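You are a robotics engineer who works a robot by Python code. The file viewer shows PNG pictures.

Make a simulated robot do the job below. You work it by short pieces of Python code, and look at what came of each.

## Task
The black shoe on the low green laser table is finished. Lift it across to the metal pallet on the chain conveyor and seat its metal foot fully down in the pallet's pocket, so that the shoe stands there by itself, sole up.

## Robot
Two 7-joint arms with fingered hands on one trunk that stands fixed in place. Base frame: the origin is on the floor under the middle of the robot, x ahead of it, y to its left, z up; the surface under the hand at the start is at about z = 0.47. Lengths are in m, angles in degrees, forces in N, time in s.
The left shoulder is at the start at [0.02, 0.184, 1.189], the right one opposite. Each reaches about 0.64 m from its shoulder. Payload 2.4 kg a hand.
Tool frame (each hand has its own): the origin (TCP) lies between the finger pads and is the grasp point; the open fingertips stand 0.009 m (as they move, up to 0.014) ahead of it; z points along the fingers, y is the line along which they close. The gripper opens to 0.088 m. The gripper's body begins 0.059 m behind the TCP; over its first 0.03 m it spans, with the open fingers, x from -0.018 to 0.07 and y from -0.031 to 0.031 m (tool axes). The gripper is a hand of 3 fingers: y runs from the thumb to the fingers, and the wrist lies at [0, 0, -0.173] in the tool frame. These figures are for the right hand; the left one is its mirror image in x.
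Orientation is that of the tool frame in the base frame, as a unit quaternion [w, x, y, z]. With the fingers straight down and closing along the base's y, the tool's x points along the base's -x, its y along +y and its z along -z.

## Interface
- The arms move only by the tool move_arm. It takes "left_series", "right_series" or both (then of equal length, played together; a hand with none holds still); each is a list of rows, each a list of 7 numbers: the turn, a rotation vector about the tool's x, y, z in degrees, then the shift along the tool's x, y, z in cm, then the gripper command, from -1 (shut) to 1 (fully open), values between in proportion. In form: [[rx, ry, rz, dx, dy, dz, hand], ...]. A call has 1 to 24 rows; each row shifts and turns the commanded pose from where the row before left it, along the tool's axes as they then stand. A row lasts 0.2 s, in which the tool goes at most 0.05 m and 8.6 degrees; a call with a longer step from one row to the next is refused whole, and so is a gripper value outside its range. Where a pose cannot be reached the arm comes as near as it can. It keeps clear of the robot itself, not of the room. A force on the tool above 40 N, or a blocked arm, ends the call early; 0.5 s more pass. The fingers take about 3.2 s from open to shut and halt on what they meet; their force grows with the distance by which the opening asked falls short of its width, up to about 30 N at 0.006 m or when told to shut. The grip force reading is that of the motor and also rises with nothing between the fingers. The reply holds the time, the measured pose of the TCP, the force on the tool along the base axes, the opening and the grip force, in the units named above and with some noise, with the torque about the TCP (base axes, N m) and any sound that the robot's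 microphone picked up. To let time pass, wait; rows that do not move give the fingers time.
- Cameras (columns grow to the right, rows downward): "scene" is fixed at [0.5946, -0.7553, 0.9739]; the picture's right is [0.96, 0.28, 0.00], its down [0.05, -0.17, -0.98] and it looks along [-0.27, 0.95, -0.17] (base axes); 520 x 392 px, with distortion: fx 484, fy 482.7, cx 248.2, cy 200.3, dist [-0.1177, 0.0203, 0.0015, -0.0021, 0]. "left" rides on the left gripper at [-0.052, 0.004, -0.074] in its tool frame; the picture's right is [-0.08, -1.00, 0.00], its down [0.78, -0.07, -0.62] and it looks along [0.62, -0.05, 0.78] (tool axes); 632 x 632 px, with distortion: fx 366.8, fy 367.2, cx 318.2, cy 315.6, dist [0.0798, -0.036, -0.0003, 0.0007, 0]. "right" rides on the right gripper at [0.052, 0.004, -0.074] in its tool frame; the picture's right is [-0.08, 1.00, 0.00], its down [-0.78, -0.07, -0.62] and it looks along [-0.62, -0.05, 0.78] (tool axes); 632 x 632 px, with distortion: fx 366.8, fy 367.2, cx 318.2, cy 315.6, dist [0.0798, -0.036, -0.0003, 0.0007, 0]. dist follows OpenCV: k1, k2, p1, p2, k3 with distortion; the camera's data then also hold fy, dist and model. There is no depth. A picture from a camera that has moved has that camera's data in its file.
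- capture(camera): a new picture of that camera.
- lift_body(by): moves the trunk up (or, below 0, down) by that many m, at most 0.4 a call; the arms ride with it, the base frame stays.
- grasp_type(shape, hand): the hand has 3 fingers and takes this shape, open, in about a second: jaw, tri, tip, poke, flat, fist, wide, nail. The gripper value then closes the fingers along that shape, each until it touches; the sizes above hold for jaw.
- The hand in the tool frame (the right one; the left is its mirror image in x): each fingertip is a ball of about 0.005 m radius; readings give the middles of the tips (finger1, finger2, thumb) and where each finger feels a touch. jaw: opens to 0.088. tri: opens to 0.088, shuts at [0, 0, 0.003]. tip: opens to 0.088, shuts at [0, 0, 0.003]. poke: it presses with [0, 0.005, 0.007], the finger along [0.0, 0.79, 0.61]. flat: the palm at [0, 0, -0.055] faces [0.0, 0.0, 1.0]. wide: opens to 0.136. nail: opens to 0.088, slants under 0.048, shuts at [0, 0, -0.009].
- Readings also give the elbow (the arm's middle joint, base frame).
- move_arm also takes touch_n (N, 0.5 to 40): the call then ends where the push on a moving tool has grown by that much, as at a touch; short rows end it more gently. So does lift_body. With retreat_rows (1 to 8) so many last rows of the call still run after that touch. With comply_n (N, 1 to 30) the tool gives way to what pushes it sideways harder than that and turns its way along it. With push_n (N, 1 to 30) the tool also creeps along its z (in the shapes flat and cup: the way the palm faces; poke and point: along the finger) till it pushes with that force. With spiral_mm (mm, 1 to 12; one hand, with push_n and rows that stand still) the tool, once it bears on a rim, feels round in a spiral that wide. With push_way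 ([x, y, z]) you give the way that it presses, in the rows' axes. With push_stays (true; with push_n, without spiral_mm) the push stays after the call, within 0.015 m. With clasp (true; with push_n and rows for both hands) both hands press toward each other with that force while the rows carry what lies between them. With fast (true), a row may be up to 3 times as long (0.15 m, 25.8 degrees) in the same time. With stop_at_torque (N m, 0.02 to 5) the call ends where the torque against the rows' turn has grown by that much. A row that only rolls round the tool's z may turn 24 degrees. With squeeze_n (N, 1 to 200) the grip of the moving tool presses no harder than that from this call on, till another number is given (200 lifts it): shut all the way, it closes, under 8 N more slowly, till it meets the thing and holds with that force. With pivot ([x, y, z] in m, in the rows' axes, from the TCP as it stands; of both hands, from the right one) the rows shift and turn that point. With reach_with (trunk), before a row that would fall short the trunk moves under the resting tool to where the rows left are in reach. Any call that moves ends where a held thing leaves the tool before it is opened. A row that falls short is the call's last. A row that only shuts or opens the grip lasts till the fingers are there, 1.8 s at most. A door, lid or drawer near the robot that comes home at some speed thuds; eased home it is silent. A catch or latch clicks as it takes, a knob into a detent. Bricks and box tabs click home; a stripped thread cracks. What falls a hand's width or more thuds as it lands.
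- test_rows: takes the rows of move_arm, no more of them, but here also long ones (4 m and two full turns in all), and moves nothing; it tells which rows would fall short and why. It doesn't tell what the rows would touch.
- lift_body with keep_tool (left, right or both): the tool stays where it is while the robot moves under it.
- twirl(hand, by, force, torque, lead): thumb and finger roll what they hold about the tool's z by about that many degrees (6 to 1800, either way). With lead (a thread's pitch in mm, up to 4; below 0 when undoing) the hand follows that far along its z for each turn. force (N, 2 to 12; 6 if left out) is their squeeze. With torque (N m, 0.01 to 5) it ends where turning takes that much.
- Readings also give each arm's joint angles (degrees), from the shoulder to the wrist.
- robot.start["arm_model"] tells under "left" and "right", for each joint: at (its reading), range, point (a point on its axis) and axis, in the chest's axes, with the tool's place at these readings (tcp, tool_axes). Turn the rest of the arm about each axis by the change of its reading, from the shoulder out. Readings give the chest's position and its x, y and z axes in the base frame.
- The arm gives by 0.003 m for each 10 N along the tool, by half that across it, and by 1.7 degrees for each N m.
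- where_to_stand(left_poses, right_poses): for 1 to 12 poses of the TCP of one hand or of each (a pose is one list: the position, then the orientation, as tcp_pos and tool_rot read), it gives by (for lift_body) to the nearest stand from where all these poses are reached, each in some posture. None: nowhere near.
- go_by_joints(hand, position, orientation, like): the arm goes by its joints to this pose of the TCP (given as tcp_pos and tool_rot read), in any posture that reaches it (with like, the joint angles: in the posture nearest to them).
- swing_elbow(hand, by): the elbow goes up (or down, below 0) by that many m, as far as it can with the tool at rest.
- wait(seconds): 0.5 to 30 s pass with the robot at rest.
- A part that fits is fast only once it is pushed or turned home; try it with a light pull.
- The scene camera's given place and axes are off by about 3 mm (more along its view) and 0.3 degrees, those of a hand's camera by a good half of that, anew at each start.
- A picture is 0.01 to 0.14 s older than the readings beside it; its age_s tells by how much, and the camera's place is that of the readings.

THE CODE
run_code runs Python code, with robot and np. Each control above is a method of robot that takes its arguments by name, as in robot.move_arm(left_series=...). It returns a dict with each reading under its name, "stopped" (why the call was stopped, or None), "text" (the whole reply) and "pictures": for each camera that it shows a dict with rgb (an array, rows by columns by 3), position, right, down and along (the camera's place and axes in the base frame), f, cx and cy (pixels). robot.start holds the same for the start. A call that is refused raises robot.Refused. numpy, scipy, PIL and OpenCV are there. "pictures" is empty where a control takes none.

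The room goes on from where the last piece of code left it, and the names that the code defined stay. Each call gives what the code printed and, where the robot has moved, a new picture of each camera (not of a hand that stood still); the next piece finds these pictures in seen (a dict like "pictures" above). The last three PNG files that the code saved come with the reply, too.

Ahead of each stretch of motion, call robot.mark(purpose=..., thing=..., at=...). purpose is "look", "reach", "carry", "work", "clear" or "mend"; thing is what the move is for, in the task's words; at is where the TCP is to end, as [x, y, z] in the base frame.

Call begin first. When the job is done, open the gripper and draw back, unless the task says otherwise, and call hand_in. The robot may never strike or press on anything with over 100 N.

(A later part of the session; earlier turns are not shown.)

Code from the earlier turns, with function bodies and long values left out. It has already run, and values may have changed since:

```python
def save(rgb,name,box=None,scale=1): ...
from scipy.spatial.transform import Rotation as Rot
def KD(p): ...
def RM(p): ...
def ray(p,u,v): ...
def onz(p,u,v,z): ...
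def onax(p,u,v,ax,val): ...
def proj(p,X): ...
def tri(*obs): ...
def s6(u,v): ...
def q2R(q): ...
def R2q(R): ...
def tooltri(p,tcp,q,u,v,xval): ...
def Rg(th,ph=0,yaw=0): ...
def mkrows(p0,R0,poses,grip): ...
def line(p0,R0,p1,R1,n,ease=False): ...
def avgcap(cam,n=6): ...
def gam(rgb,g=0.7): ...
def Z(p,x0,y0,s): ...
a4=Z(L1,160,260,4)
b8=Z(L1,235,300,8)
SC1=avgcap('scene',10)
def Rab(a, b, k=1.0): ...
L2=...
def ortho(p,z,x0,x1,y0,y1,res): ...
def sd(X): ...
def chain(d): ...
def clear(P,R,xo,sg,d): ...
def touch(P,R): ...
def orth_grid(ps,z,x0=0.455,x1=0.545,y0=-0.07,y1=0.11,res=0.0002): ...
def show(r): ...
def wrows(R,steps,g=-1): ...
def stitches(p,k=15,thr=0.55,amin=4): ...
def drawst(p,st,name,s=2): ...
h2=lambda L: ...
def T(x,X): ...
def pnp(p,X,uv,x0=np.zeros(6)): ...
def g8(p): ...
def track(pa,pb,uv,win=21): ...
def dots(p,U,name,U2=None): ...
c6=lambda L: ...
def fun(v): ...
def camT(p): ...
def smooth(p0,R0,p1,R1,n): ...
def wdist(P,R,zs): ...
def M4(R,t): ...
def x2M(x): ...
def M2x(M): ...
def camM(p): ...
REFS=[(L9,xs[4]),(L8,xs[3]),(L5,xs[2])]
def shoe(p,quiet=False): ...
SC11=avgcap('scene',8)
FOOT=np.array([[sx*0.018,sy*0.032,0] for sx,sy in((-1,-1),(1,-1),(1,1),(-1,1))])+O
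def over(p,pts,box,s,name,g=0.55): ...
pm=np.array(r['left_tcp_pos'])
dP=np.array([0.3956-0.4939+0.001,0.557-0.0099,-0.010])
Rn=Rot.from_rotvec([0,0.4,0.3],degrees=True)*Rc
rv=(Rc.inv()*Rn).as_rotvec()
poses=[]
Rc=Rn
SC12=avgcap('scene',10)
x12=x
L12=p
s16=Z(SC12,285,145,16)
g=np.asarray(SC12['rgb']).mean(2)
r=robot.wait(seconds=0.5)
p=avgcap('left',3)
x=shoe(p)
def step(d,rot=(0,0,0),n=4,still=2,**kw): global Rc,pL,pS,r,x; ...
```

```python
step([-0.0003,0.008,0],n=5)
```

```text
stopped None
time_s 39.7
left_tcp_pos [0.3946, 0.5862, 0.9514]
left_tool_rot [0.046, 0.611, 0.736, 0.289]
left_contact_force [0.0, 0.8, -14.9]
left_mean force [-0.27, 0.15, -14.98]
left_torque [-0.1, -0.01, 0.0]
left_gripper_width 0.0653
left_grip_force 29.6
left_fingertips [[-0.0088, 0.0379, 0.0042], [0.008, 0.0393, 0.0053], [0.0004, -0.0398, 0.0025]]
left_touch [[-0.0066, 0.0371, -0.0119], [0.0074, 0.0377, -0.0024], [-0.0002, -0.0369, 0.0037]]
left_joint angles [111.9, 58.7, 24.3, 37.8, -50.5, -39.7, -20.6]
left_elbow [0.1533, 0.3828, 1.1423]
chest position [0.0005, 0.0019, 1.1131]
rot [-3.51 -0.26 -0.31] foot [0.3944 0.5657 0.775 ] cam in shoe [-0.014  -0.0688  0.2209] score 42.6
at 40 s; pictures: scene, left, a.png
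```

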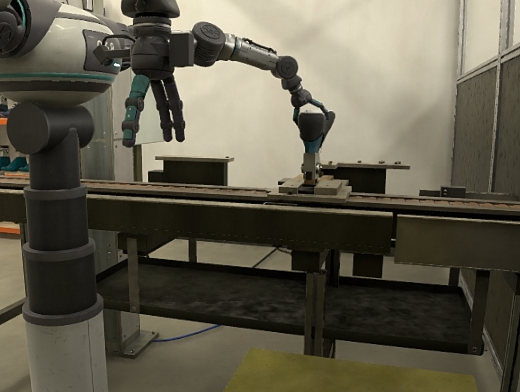

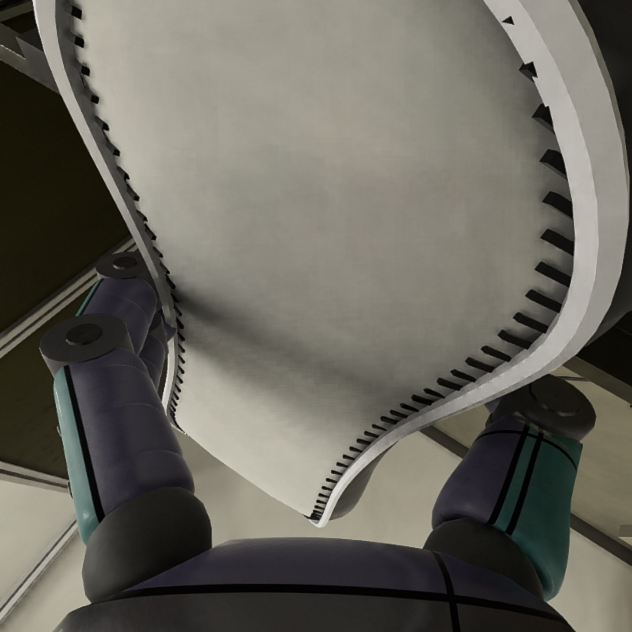

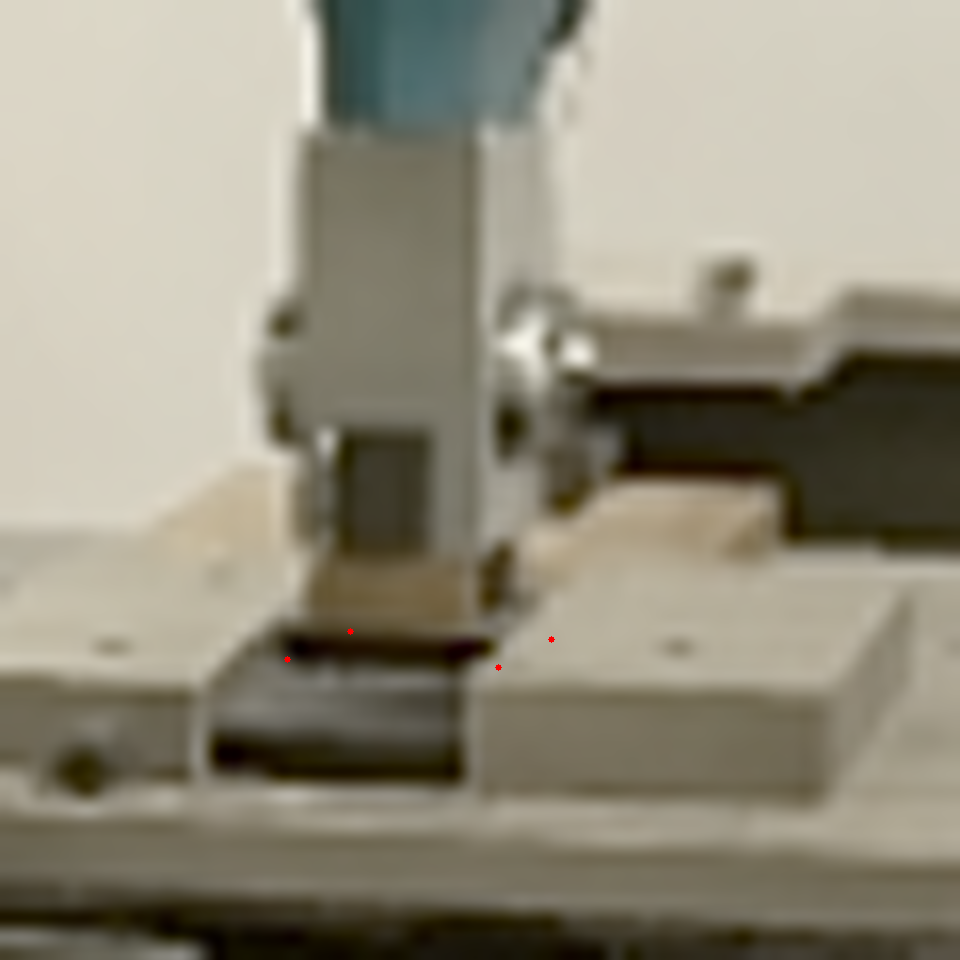

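```python
step([0,0.0015,-0.009],n=5,touch_n=5)
```

```text
stopped stopped in row 4 (left hand): the force on the tool changed by as much as was asked; the commanded pose now lies on the row's line, as far along as the tool got
time_s 41.0
left_tcp_pos [0.3933, 0.5877, 0.9485]
left_tool_rot [0.046, 0.611, 0.735, 0.288]
left_contact_force [0.9, 0.2, -11.6]
left_torque [-0.16, 0.04, -0.01]
left_gripper_width 0.065
left_grip_force 30.0
left_fingertips [[-0.0075, 0.0381, 0.0044], [0.0083, 0.04, 0.0042], [0.0003, -0.0391, 0.0034]]
left_touch [[-0.007, 0.0383, -0.0126], [0.0087, 0.0393, -0.0039], [0.0005, -0.0365, 0.0039]]
left_joint angles [111.0, 58.7, 24.8, 37.0, -49.8, -39.7, -21.4]
left_elbow [0.1518, 0.3841, 1.1386]
chest position [0.0004, 0.0017, 1.1131]
>> stopped in row 4 (left hand): the force on the tool changed by as much as was asked; the commanded pose now lies on the row's line, as far along as the tool got
rot [-3.75 -0.48 -0.67] foot [0.3941 0.5667 0.7744] cam in shoe [-0.0138 -0.0692  0.22  ] score 41.3
at 41 s; pictures: scene, a.png
```

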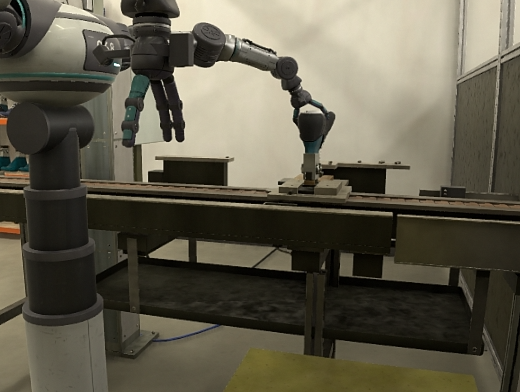

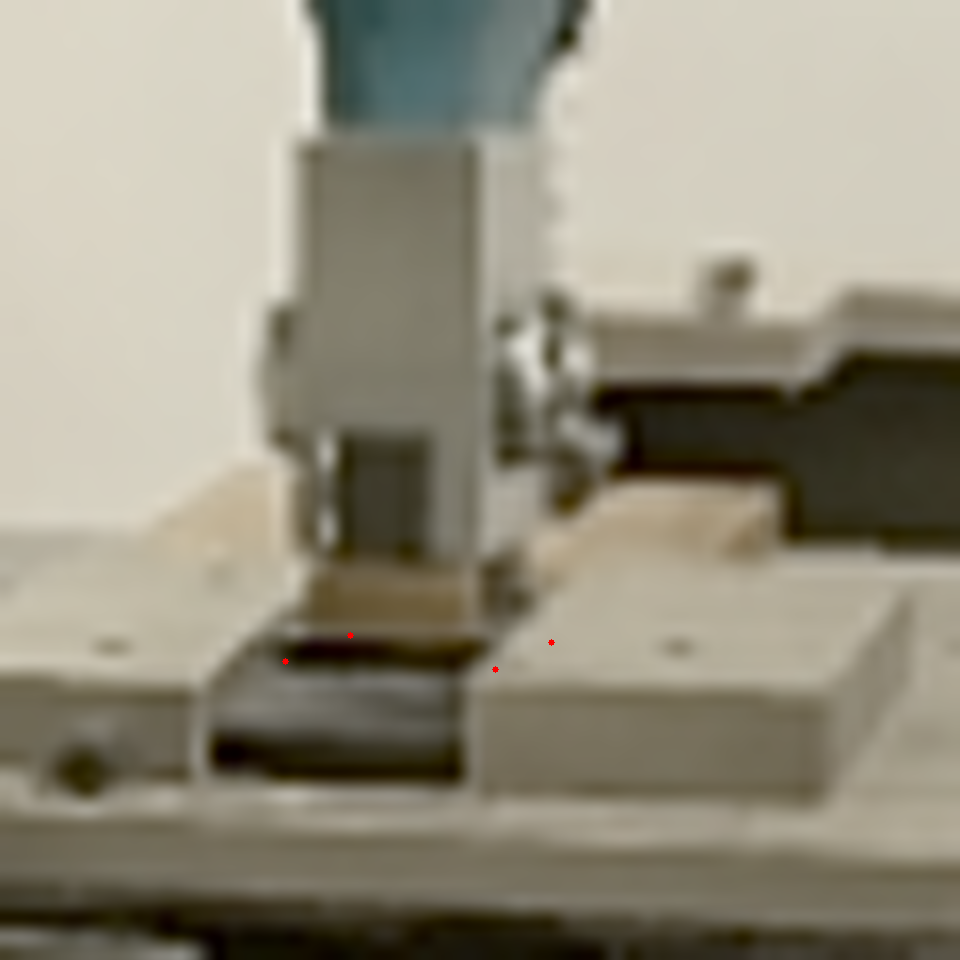

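```python
def ft(n=4):
    global r
    F=[];Q=[]
    for i in range(n):
        r=robot.wait(seconds=0.5);F.append(r['left_mean force']);Q.append(r['left_torque'])
    F=np.mean(F,0);Q=np.mean(Q,0);N=F[2]+14.72
    print('F',F,'Q',Q,'N',N,'tcp',r['left_tcp_pos']);return F,Q,N
F,Q,N=ft(4)
print('yc',((Q[0]+0.141)-0.172*F[1])/N,'xc',-((Q[1]-0.01)+0.172*F[0])/N)
x=shoe(avgcap('left',3));print(T(x,FOOT))
for p in (SC1,pS):
    g=np.asarray(p['rgb']).mean(2);print(g[181:195,296:320].round().astype(int))
save(gam(L2['rgb'],0.7),'a.png',(300,440,440,545),8)
```

```text
F [ -0.035   0.505 -13.07 ] Q [-0.16    0.045  -0.0025] N 1.6499999999999986 tcp [0.3933, 0.5879, 0.9485]
yc -0.06415757575757582 xc -0.017563636363636375
rot [-3.8  -0.46 -0.7 ] foot [0.394  0.5666 0.7743] cam in shoe [-0.0138 -0.0692  0.22  ] score 42.7
[[0.3756 0.5349 0.7763]
 [0.4116 0.5345 0.7766]
 [0.4124 0.5984 0.7724]
 [0.3764 0.5988 0.7721]]
[[148 142 128 133 146 146 149 154 136 103 124 147 153 149 147 147 154 161 157 155 153 142 112 106]
 [147 147 147 146 146 149 153 129  94  74  59  60  62  62  64  67  75  81  81  79  80  82 102 142]
 [151 151 151 152 156 155 118  75  72  75  22  23  24  26  28  30  32  31  33  36  34  50 118 148]
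 [143 142 145 150 144 102  66  66  75  70  26  30  32  32  34  37  37  35  34  33  46 119 151 149]
 [142 144 152 140  80  59  66  69  77  68  25  28  30  31  32  36  36  35  29  38 140 158 152 148]
 [147 150 130  66  54  64  70  70  74  69  25  31  32  34  35  37  36  33  37 143 161 152 149 147]
 [116 118  62  56  61  70  78  80  84  98  85  95  96 103  99  94  83  72  77 105 103 107 110 114]
 [ 36  61  56  63  74  81  82  84  85  88  88  88  87  85  83  83  85  87  68  55  53  54  52  50]
 [ 44  67  61  68  75  80  85  87  87  91  92  92  90  86  85  84  84  88  70  57  57  59  58  55]
 [ 44  70  32  31  35  40  45  45  44  48  55  65  64  67  71  73  73  77  66  55  56  56  56  56]
 [ 43  74   6   2   4   5   7   6   6   7  10  17  16  19  22  23  22  24  55  54  53  54  54  54]
 [ 41  76   4   1   2   2   3   4   5   6   7   7   7   8   8   6   5   6  53  53  51  51  53  54]
 [ 28  73  45  32  34  21   7   7   5   4   4   4   4   5   5   5   3   6  48  46  50  49  48  49]
 [ 94  95  97 101 102 107 121 123 106  90  82  80  82  88  87  79  65  75  88  58  61  50  52  54]]
[[135 131 116 120 133 134 136 142  51  30  39  41  42  45  49  48  53  58  68  24  28  50  78  81]
 [135 133 132 132 132 137 134 104  39  27  31  33  34  38  39  39  43  44  59  23  24  22  63 113]
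 [137 136 137 138 142 129  79  51  29  26  30  32  34  36  38  37  37  40  56  36  36  48  91 126]
 [131 129 132 137 125  73  58  75  41  35  35  36  38  39  41  42  40  44  54  54  61 106 125 126]
 [129 131 137 120  46  32  14   3   1   1   2   2   3   6  11  13  10   9   8  30  88 123 125 122]
 [131 139 120  50  45  48  26   8   6   6   4   7   6   7   6   5   5   4  27  75  97  98 118 120]
 [105 115  55  44  52  58  63  61  54  52  43  53  51  56  56  48  36  30  74  97  93  97  97  95]
 [ 36  61  49  54  62  64  61  64  55  49  45  39  36  36  41  42  34  22  58  62  57  57  56  53]
 [ 43  65  52  61  67  66  61  57  54  51  47  43  37  32  28  26  24  21  63  60  58  59  59  57]
 [ 43  68  30  28  31  35  38  35  33  34  38  41  38  37  39  37  32  29  67  58  56  57  57  56]
 [ 43  74   5   1   3   5   8   8   8   9  14  16  17  18  20  19  17  13  58  55  54  54  54  55]
 [ 41  76   4   1   2   2   2   4   5   6   6   7   7   8   7   7   6   6  54  54  52  51  52  53]
 [ 27  69  40  28  29  17   6   6   4   4   4   4   4   5   5   5   4   5  50  50  51  50  49  50]
 [ 84  83  86  89  90  95 111 114  96  83  75  74  74  75  71  62  50  58  71  49  57  51  52  54]]
at 43 s; pictures: scene, a.png
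```

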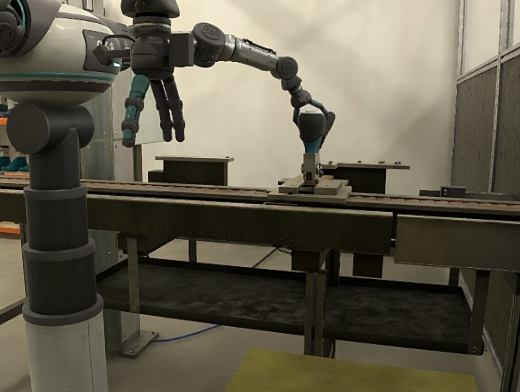

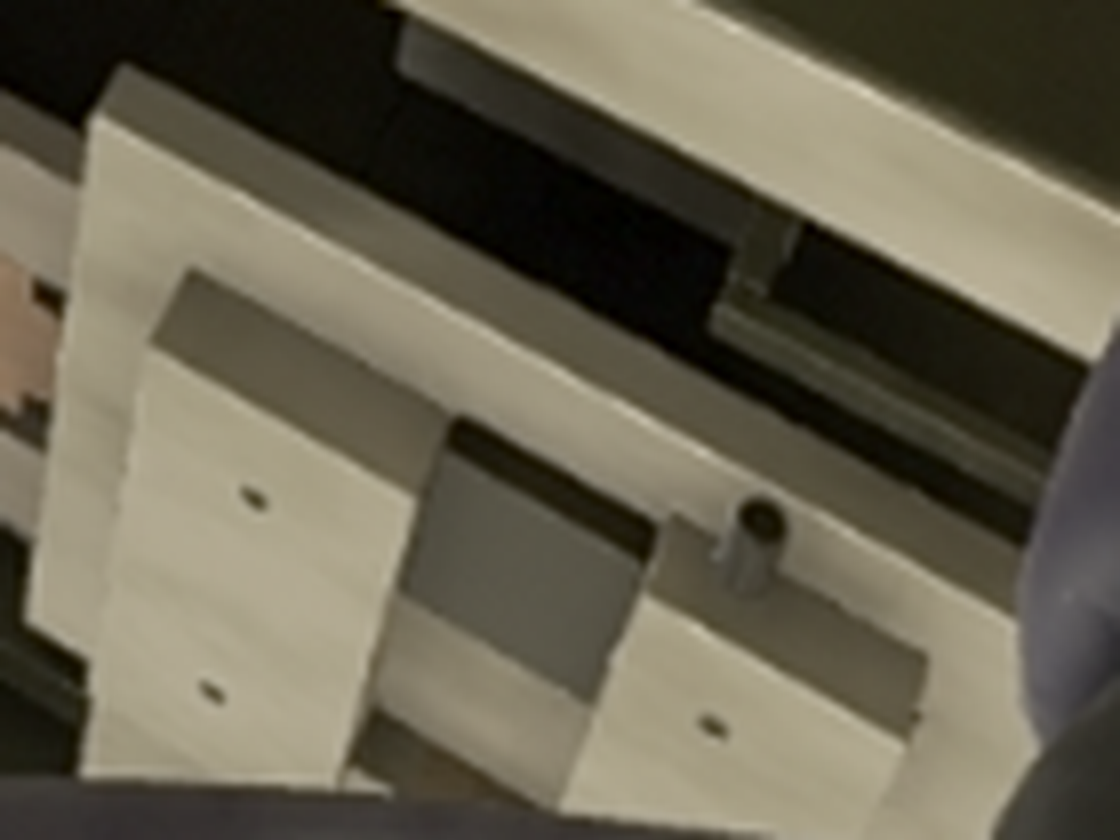

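```python
m8=Z(L2,300,440,8)
pairs=dict(plate_nr=(a4(63,89),m8(91,115)),Rblock_nr=(a4(173,255),m8(150,344)),Rblock_nr_bot=(a4(189,204),m8(190,267)),Rblock_nl=(b8(248,222),m8(412,498)),Lblock_nr=(b8(630,182),m8(642,592)),Lblock_nr_bot=(b8(633,92),m8(670,511)),Lblock_nl=(a4(825,263),m8(908,742)),
 Rh1=(a4(300,359),m8(254,497)),Rh2=(a4(315,585),m8(211,691)),Lh1=(a4(686,345),m8(712,726)),
 dark_nR=(b8(268,155),m8(444,447)),dark_nL=(b8(620,178),m8(648,566)),dark_botL=(b8(618,130),m8(662,528)),dark_fR=(b8(268,502),m8(398,594)),dark_fL=(b8(582,520),m8(590,704)),stop_botR=(b8(268,795),m8(373,706)),stop_topR=(b8(262,872),m8(349,766)))
for n,(a,b) in pairs.items(): print(n,*tri(a,b))
```

```text
plate_nr [0.4994 0.4488 0.7656] [0.0013, 0.0013]
Rblock_nr [0.4738 0.478  0.7853] [0.0008, 0.0008]
Rblock_nr_bot [0.4739 0.4764 0.7686] [0.0007, 0.0007]
Rblock_nl [0.4177 0.4772 0.7865] [0.0008, 0.0008]
Lblock_nr [0.3745 0.4698 0.7841] [0.0006, 0.0006]
Lblock_nr_bot [0.3746 0.4688 0.7685] [0.0008, 0.0008]
Lblock_nl [0.3258 0.47   0.7834] [0.0001, 0.0001]
Rh1 [0.4469 0.5059 0.7877] [0.0008, 0.0008]
Rh2 [0.4471 0.5893 0.7886] [0.0008, 0.0008]
Lh1 [0.3555 0.4953 0.7865] [0.0004, 0.0004]
dark_nR [0.4163 0.4764 0.7753] [0.0005, 0.0005]
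dark_nL [0.3752 0.4758 0.7762] [0.0005, 0.0005]
dark_botL [0.3754 0.4741 0.7693] [0.0002, 0.0002]
dark_fR [0.4164 0.5307 0.7783] [0.0009, 0.0009]
dark_fL [0.376  0.5319 0.7773] [0.0005, 0.0005]
stop_botR [0.4166 0.5988 0.77  ] [0.0005, 0.0005]
stop_topR [0.4163 0.5993 0.7829] [0.0006, 0.0006]
at 43 s; pictures: none, as the robot has not moved
```

```python
pm=np.array(r['left_tcp_pos']);Rc=q2R(r['left_tool_rot'])
def after():
    global x,pL,pS
    show(r);pL=avgcap('left',3);x=shoe(pL);REFS.insert(0,(pL,x));del REFS[3:-3]
    pS=avgcap('scene',10);over(pS,T(x,FOOT)+[0.0014,0,0.007],(285,145,345,205),16,'a.png')
r=robot.move_arm(left_series=wrows(Rc,[(0,0.0003,.0015),(0.0004,.001,.0007),(0.0005,.0015,0),(0.0004,.0015,0),(0.0002,.001,0),(0,.0004,0),(0,0,0),(0,0,0)]));after()
```

```text
stopped None
time_s 44.7
left_tcp_pos [0.3962, 0.593, 0.9526]
left_tool_rot [0.045, 0.611, 0.735, 0.29]
left_contact_force [-0.5, -1.2, -14.6]
left_mean force [-0.12, -0.23, -14.36]
left_torque [-0.19, 0.08, 0.03]
left_gripper_width 0.065
left_grip_force 30.0
left_fingertips [[-0.0075, 0.0381, 0.0044], [0.0083, 0.04, 0.0042], [0.0003, -0.0391, 0.0034]]
left_touch [[-0.007, 0.0383, -0.0132], [0.0074, 0.0393, -0.0041], [0.0001, -0.037, 0.0036]]
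left_joint angles [105.8, 57.1, 28.7, 29.6, -45.8, -42.2, -26.2]
left_elbow [0.1603, 0.3781, 1.128]
chest position [0.0005, 0.0018, 1.1131]
rot [-4.78 -0.52 -1.14] foot [0.3978 0.569  0.776 ] cam in shoe [-0.013  -0.0702  0.2185] score 40.6
at 45 s; pictures: scene, left, a.png
```

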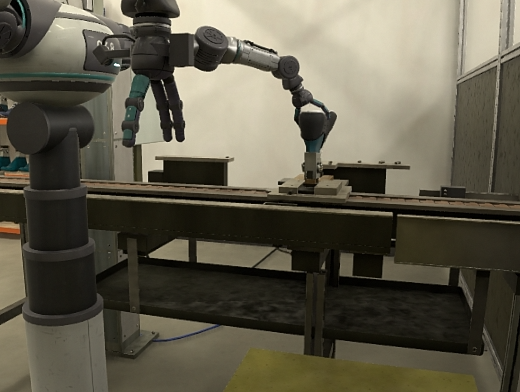

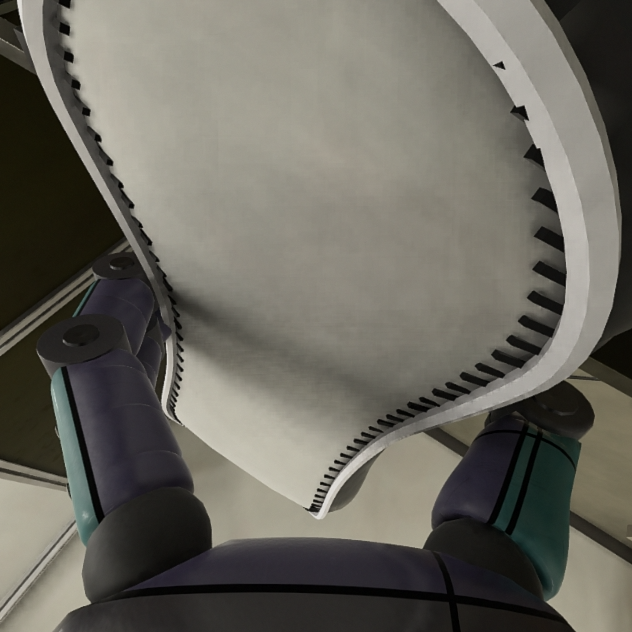

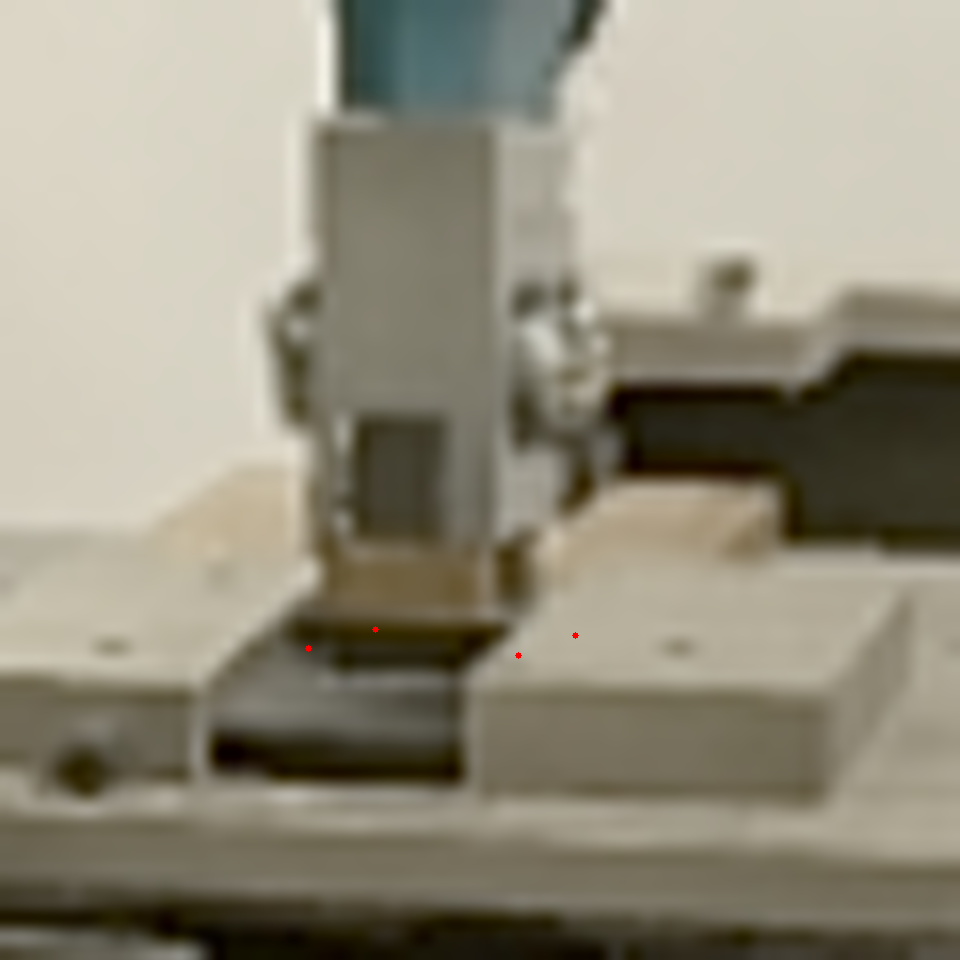

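```python
step([-0.0006,0,-0.009],(0,0,0.6),n=6,touch_n=6);print(T(x,FOOT))
```

```text
stopped stopped in row 4 (left hand): the force on the tool changed by as much as was asked; the commanded pose now lies on the row's line, as far along as the tool got
time_s 46.1
left_tcp_pos [0.3979, 0.5933, 0.9503]
left_tool_rot [0.045, 0.611, 0.735, 0.29]
left_contact_force [-1.0, -0.6, -11.8]
left_torque [-0.19, 0.05, 0.07]
left_gripper_width 0.065
left_grip_force 29.6
left_fingertips [[-0.0075, 0.0381, 0.0044], [0.0081, 0.041, 0.004], [0.0003, -0.0391, 0.0034]]
left_touch [[-0.0073, 0.0374, -0.013], [0.0086, 0.0399, -0.0043], [0.0001, -0.0361, 0.0043]]
left_joint angles [106.7, 57.5, 27.9, 31.0, -46.3, -41.6, -25.4]
left_elbow [0.1612, 0.3779, 1.1281]
chest position [0.0004, 0.0016, 1.1131]
>> stopped in row 4 (left hand): the force on the tool changed by as much as was asked; the commanded pose now lies on the row's line, as far along as the tool got
rot [-4.57 -0.71 -1.17] foot [0.3981 0.569  0.7771] cam in shoe [-0.0132 -0.07    0.2185] score 42.1
[[0.3794 0.5374 0.7794]
 [0.4154 0.5367 0.7799]
 [0.4167 0.6005 0.7748]
 [0.3807 0.6012 0.7743]]
at 46 s; pictures: scene, a.png
```

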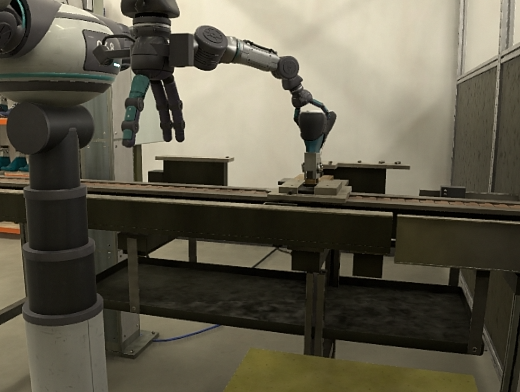

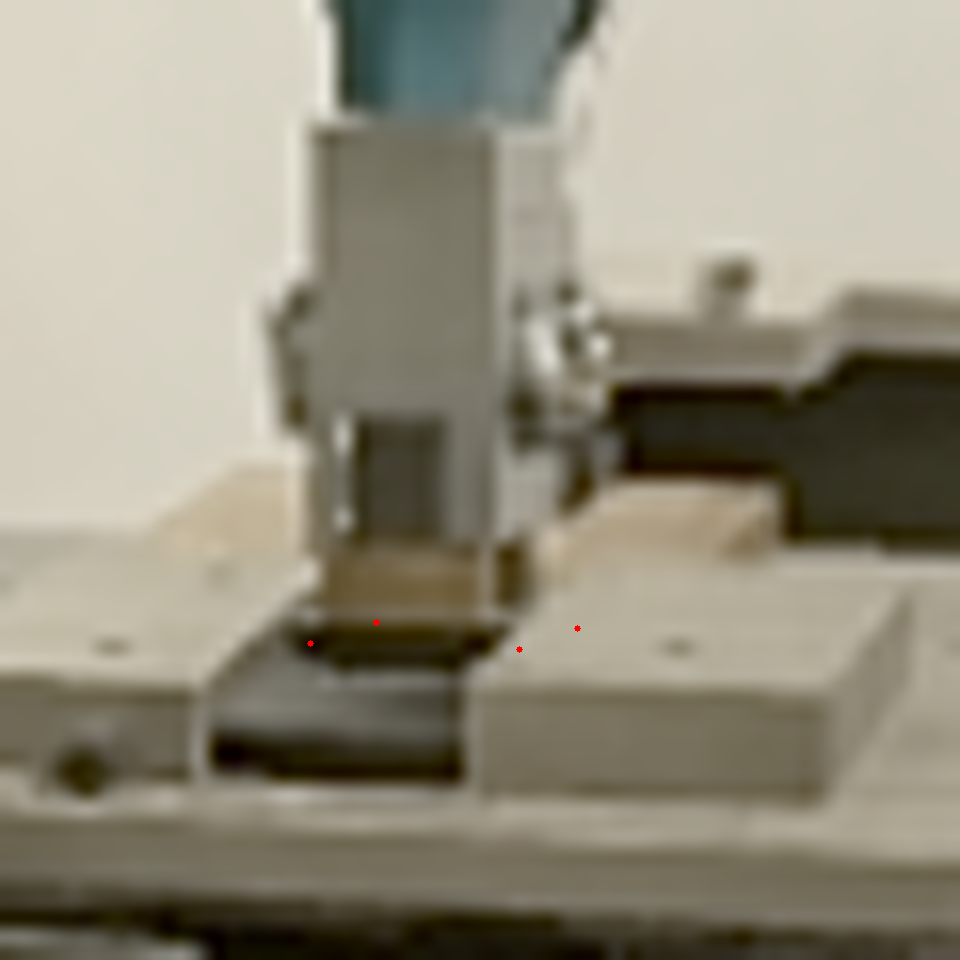

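```python
F,Q,N=ft(5)
print('yc',((Q[0]+0.131)-0.172*F[1])/N,'xc',-((Q[1]-0.01)+0.172*F[0])/N)
x=shoe(avgcap('left',3));print(T(x,FOOT))
save(gam(SC11['rgb'],0.45),'a.png',(295,150,345,222),16)
save(gam(SC12['rgb'],0.5),'b.png',(290,125,340,197),16)
save(np.clip(128+2*(SC12['rgb']/SC12['rgb'][100:140,360:420].mean()-SC1['rgb']/SC1['rgb'][100:140,360:420].mean())*180,0,255),'c.png',(290,125,340,197),16)
```

```text
F [ -0.426  -0.434 -11.666] Q [-0.18   0.128  0.016] N 3.0540000000000003 tcp [0.3982, 0.5936, 0.9502]
yc 0.008398166339227244 xc -0.014645710543549448
rot [-4.64 -0.54 -1.16] foot [0.3978 0.5691 0.7771] cam in shoe [-0.0133 -0.07    0.2184] score 42.4
[[0.3791 0.5375 0.7795]
 [0.4151 0.5368 0.7799]
 [0.4164 0.6006 0.7747]
 [0.3805 0.6013 0.7744]]
at 49 s; pictures: scene, a.png, b.png, c.png
```

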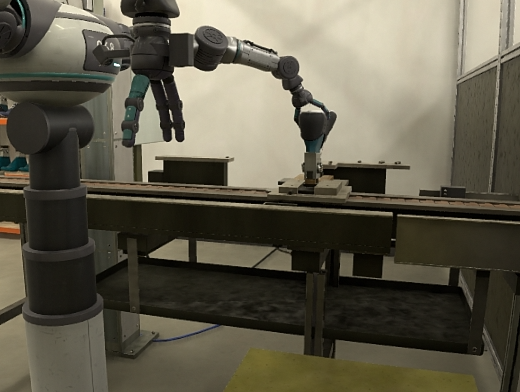

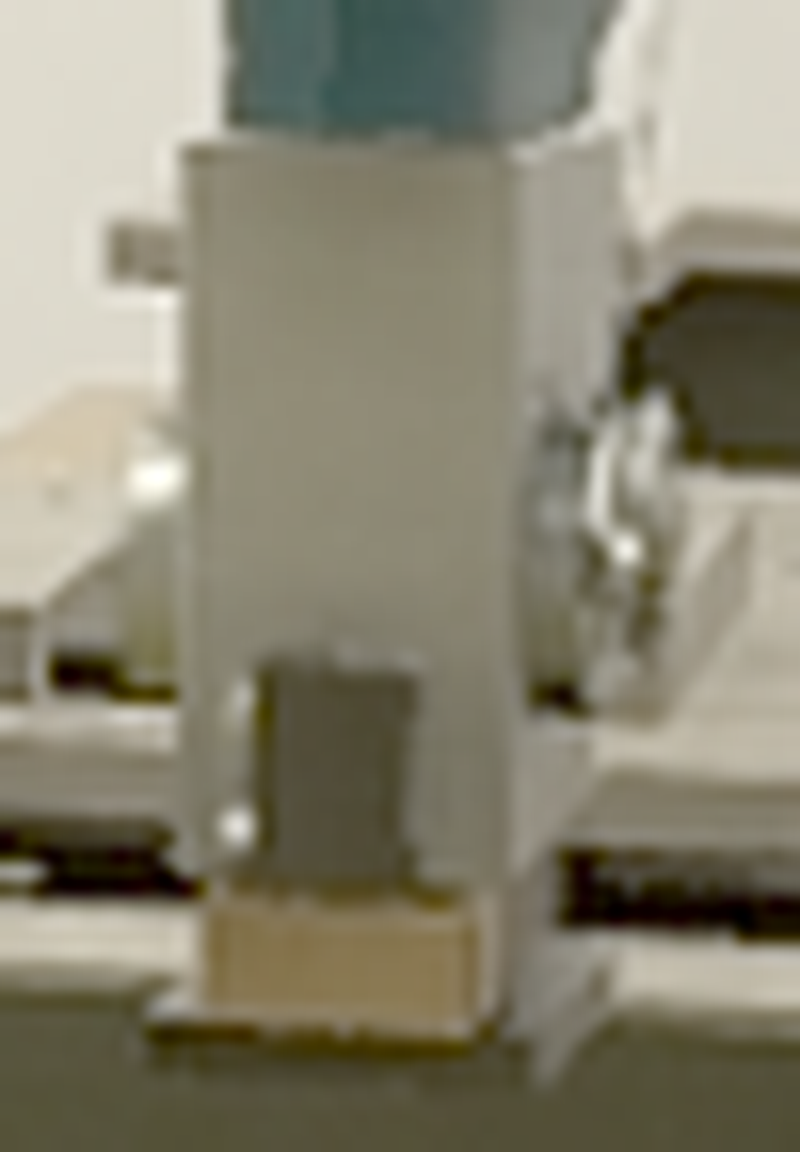

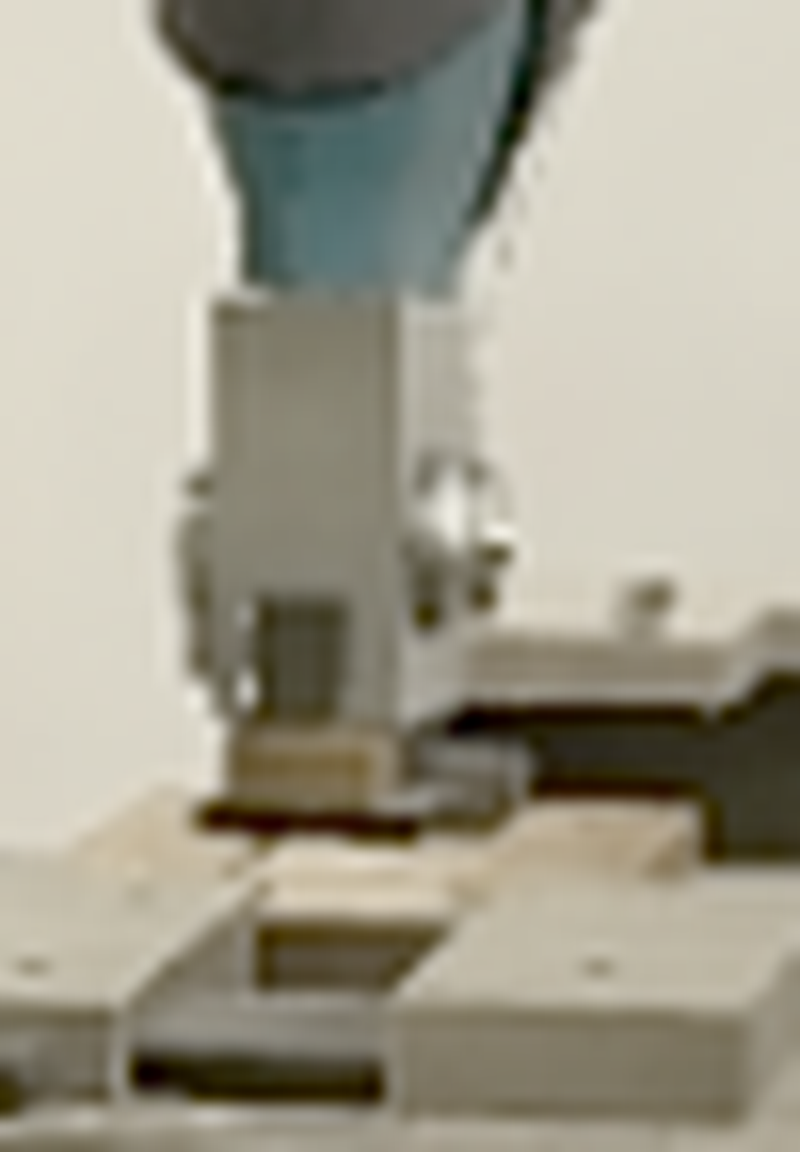

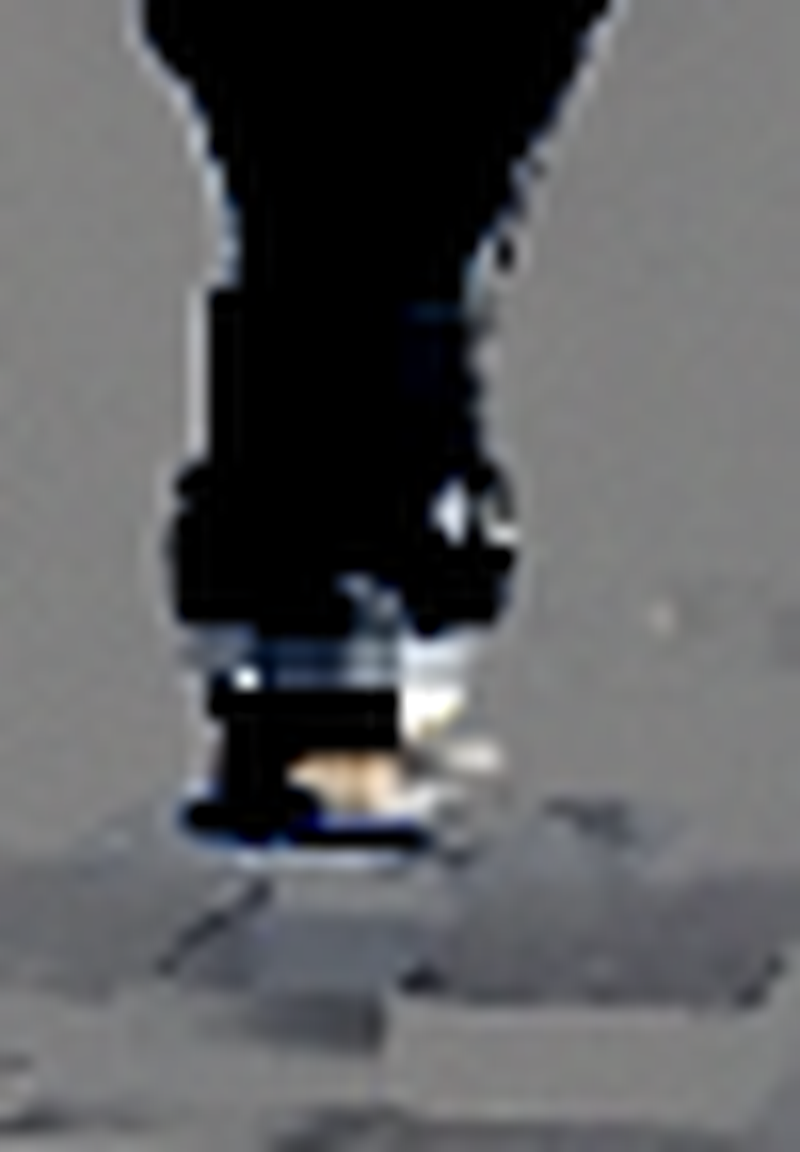

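```python
pSc2=pS
step([-0.0005,-0.001,-0.0035],n=3,still=4);print(T(x,FOOT))
def loc(F,Q,pitch):
    N=F[2]+14.72;t0=-0.1175-0.735*np.radians(pitch+5.6)
    print('N',round(N,2),'yc',round(((Q[0]-t0)-0.172*F[1])/N,4),'xc',round(-((Q[1]-0.01)+0.172*F[0])/N,4))
loc(r['left_mean force'],r['left_torque'],np.degrees(x[0]))
```

```text
stopped None
time_s 50.1
left_tcp_pos [0.3932, 0.5908, 0.9505]
left_tool_rot [0.044, 0.611, 0.735, 0.291]
left_contact_force [1.3, -0.6, -4.1]
left_mean force [0.32, -1.03, -3.93]
left_torque [-0.16, 0.1, -0.03]
left_gripper_width 0.0648
left_grip_force 30.2
left_fingertips [[-0.0078, 0.0388, 0.0038], [0.0081, 0.041, 0.004], [0.0, -0.0378, 0.0029]]
left_touch [[-0.0068, 0.0385, -0.0138], [0.008, 0.04, -0.0048], [0.0001, -0.0357, 0.0038]]
left_joint angles [107.6, 57.9, 27.0, 32.7, -47.1, -40.8, -24.4]
left_elbow [0.1562, 0.3792, 1.1313]
chest position [0.0009, -0.0005, 1.1133]
rot [-4.02 -0.7  -1.02] foot [0.3966 0.5683 0.7756] cam in shoe [-0.0137 -0.0696  0.2185] score 42.0
[[0.378  0.5367 0.7776]
 [0.414  0.5361 0.778 ]
 [0.4152 0.5999 0.7735]
 [0.3792 0.6006 0.7731]]
N 10.79 yc 0.0144 xc -0.0134
at 50 s; pictures: scene, a.png
```

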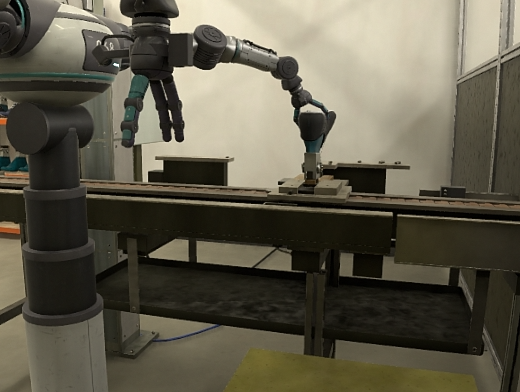

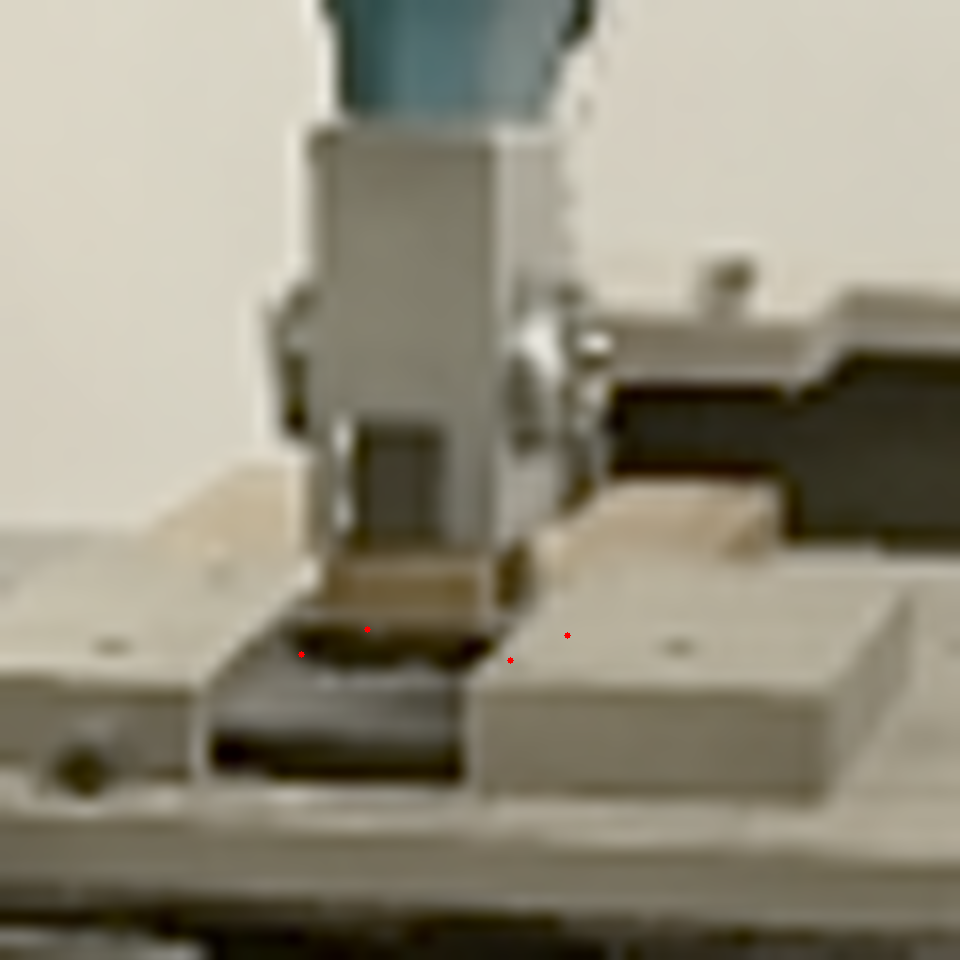

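```python
robot.mark(purpose='work',thing="shoe's metal foot into the pallet's pocket",at=[0.395,0.577,0.943])
step([0.0015,-0.012,-0.001],(0,0,-0.9),n=7,still=4);print(T(x,FOOT))
loc(r['left_mean force'],r['left_torque'],np.degrees(x[0]))
```

```text
stopped None
time_s 52.4
left_tcp_pos [0.3969, 0.5811, 0.9493]
left_tool_rot [0.045, 0.616, 0.731, 0.292]
left_contact_force [-0.4, 0.0, -2.5]
left_mean force [-0.74, 0.11, -2.83]
left_torque [0.01, 0.23, -0.1]
left_gripper_width 0.0648
left_grip_force 29.6
left_fingertips [[-0.0078, 0.0388, 0.0038], [0.0081, 0.041, 0.004], [0.0, -0.0378, 0.0029]]
left_touch [[-0.0073, 0.0394, -0.0132], [0.008, 0.04, -0.0057], [0.0003, -0.0357, 0.0043]]
left_joint angles [113.2, 58.5, 22.3, 40.5, -51.3, -37.9, -19.0]
left_elbow [0.1511, 0.3825, 1.1445]
chest position [0.0007, -0.0005, 1.1133]
rot [-0.4  -0.17 -0.06] foot [0.3981 0.57   0.7741] cam in shoe [-0.0162 -0.0667  0.2228] score 31.0
[[0.38   0.5381 0.7743]
 [0.416  0.538  0.7744]
 [0.4161 0.602  0.7739]
 [0.3801 0.6021 0.7738]]
N 11.89 yc 0.0147 xc -0.0078
at 52 s; pictures: scene, left, a.png
```

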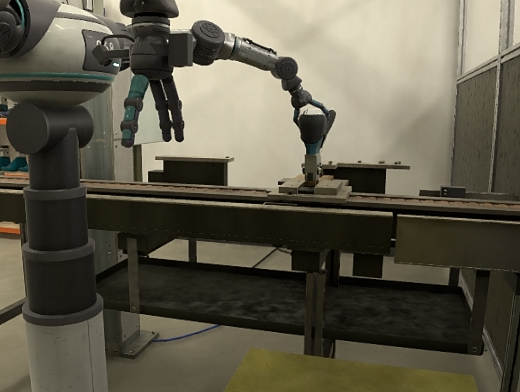

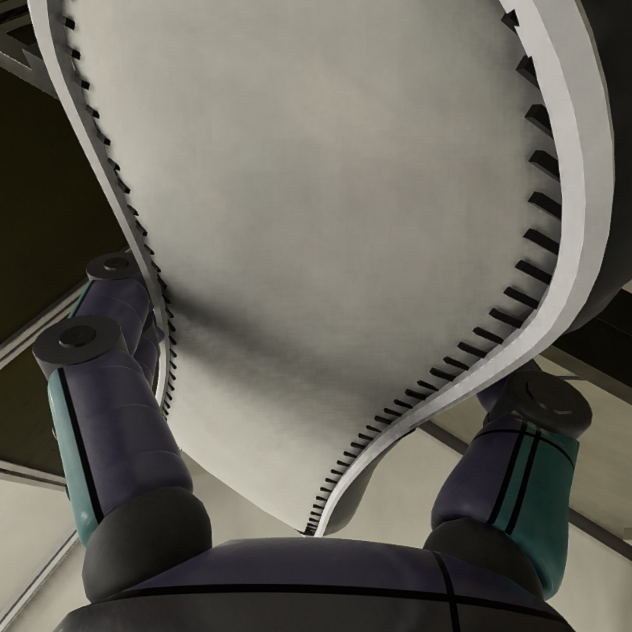

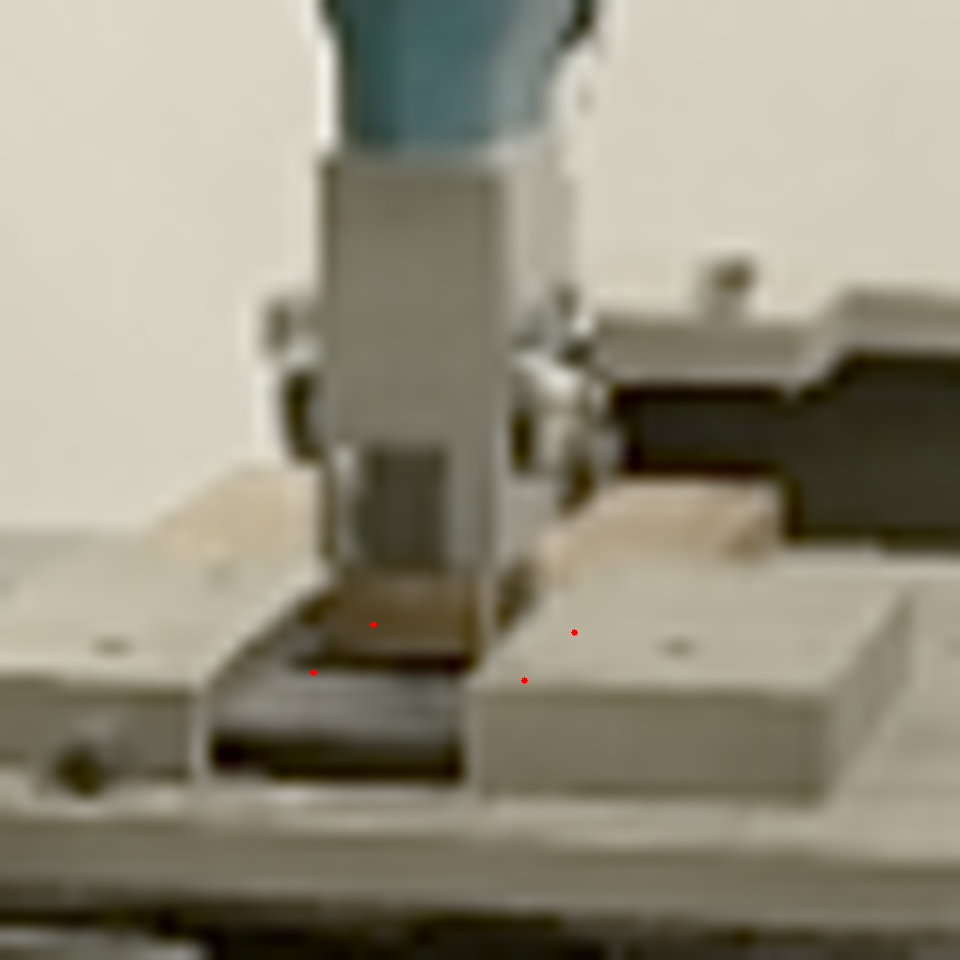

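```python
pS_lvl=pS
r=robot.move_arm(left_series=wrows(Rc,[(-.0003,-.001,0),(-.0004,-.002,0.0003),(-.0004,-.002,.0007),(-.0003,-.001,.001),(0,0,.001),(0,0,.001),(0,0,.0005),(0,0,0),(0,0,0),(0,0,0)]));after()
print(T(x,FOOT));loc(r['left_mean force'],r['left_torque'],np.degrees(x[0]))
```

```text
stopped None
time_s 54.5
left_tcp_pos [0.3957, 0.5743, 0.9495]
left_tool_rot [0.044, 0.615, 0.731, 0.292]
left_contact_force [-0.9, 1.7, -15.3]
left_mean force [-1.42, 1.64, -15.78]
left_torque [0.02, 0.23, -0.08]
left_gripper_width 0.0646
left_grip_force 30.2
left_fingertips [[-0.0084, 0.038, 0.0039], [0.0078, 0.0407, 0.0043], [-0.0002, -0.0389, 0.0031]]
left_touch [[-0.0073, 0.0374, -0.0119], [0.0081, 0.0395, -0.0052], [-0.0001, -0.0362, 0.0034]]
left_joint angles [118.0, 58.9, 18.2, 46.1, -54.7, -36.2, -14.3]
left_elbow [0.1462, 0.3862, 1.1546]
chest position [0.0001, 0.0012, 1.1135]
rot [ 0.67 -0.31  0.81] foot [0.3969 0.5681 0.7721] cam in shoe [-0.0169 -0.0657  0.2253] score 39.2
[[0.3793 0.5359 0.7716]
 [0.4153 0.5364 0.7718]
 [0.4144 0.6004 0.7726]
 [0.3784 0.5999 0.7724]]
N -1.06 yc 0.0605 xc -0.0229
at 55 s; pictures: scene, left, a.png
```

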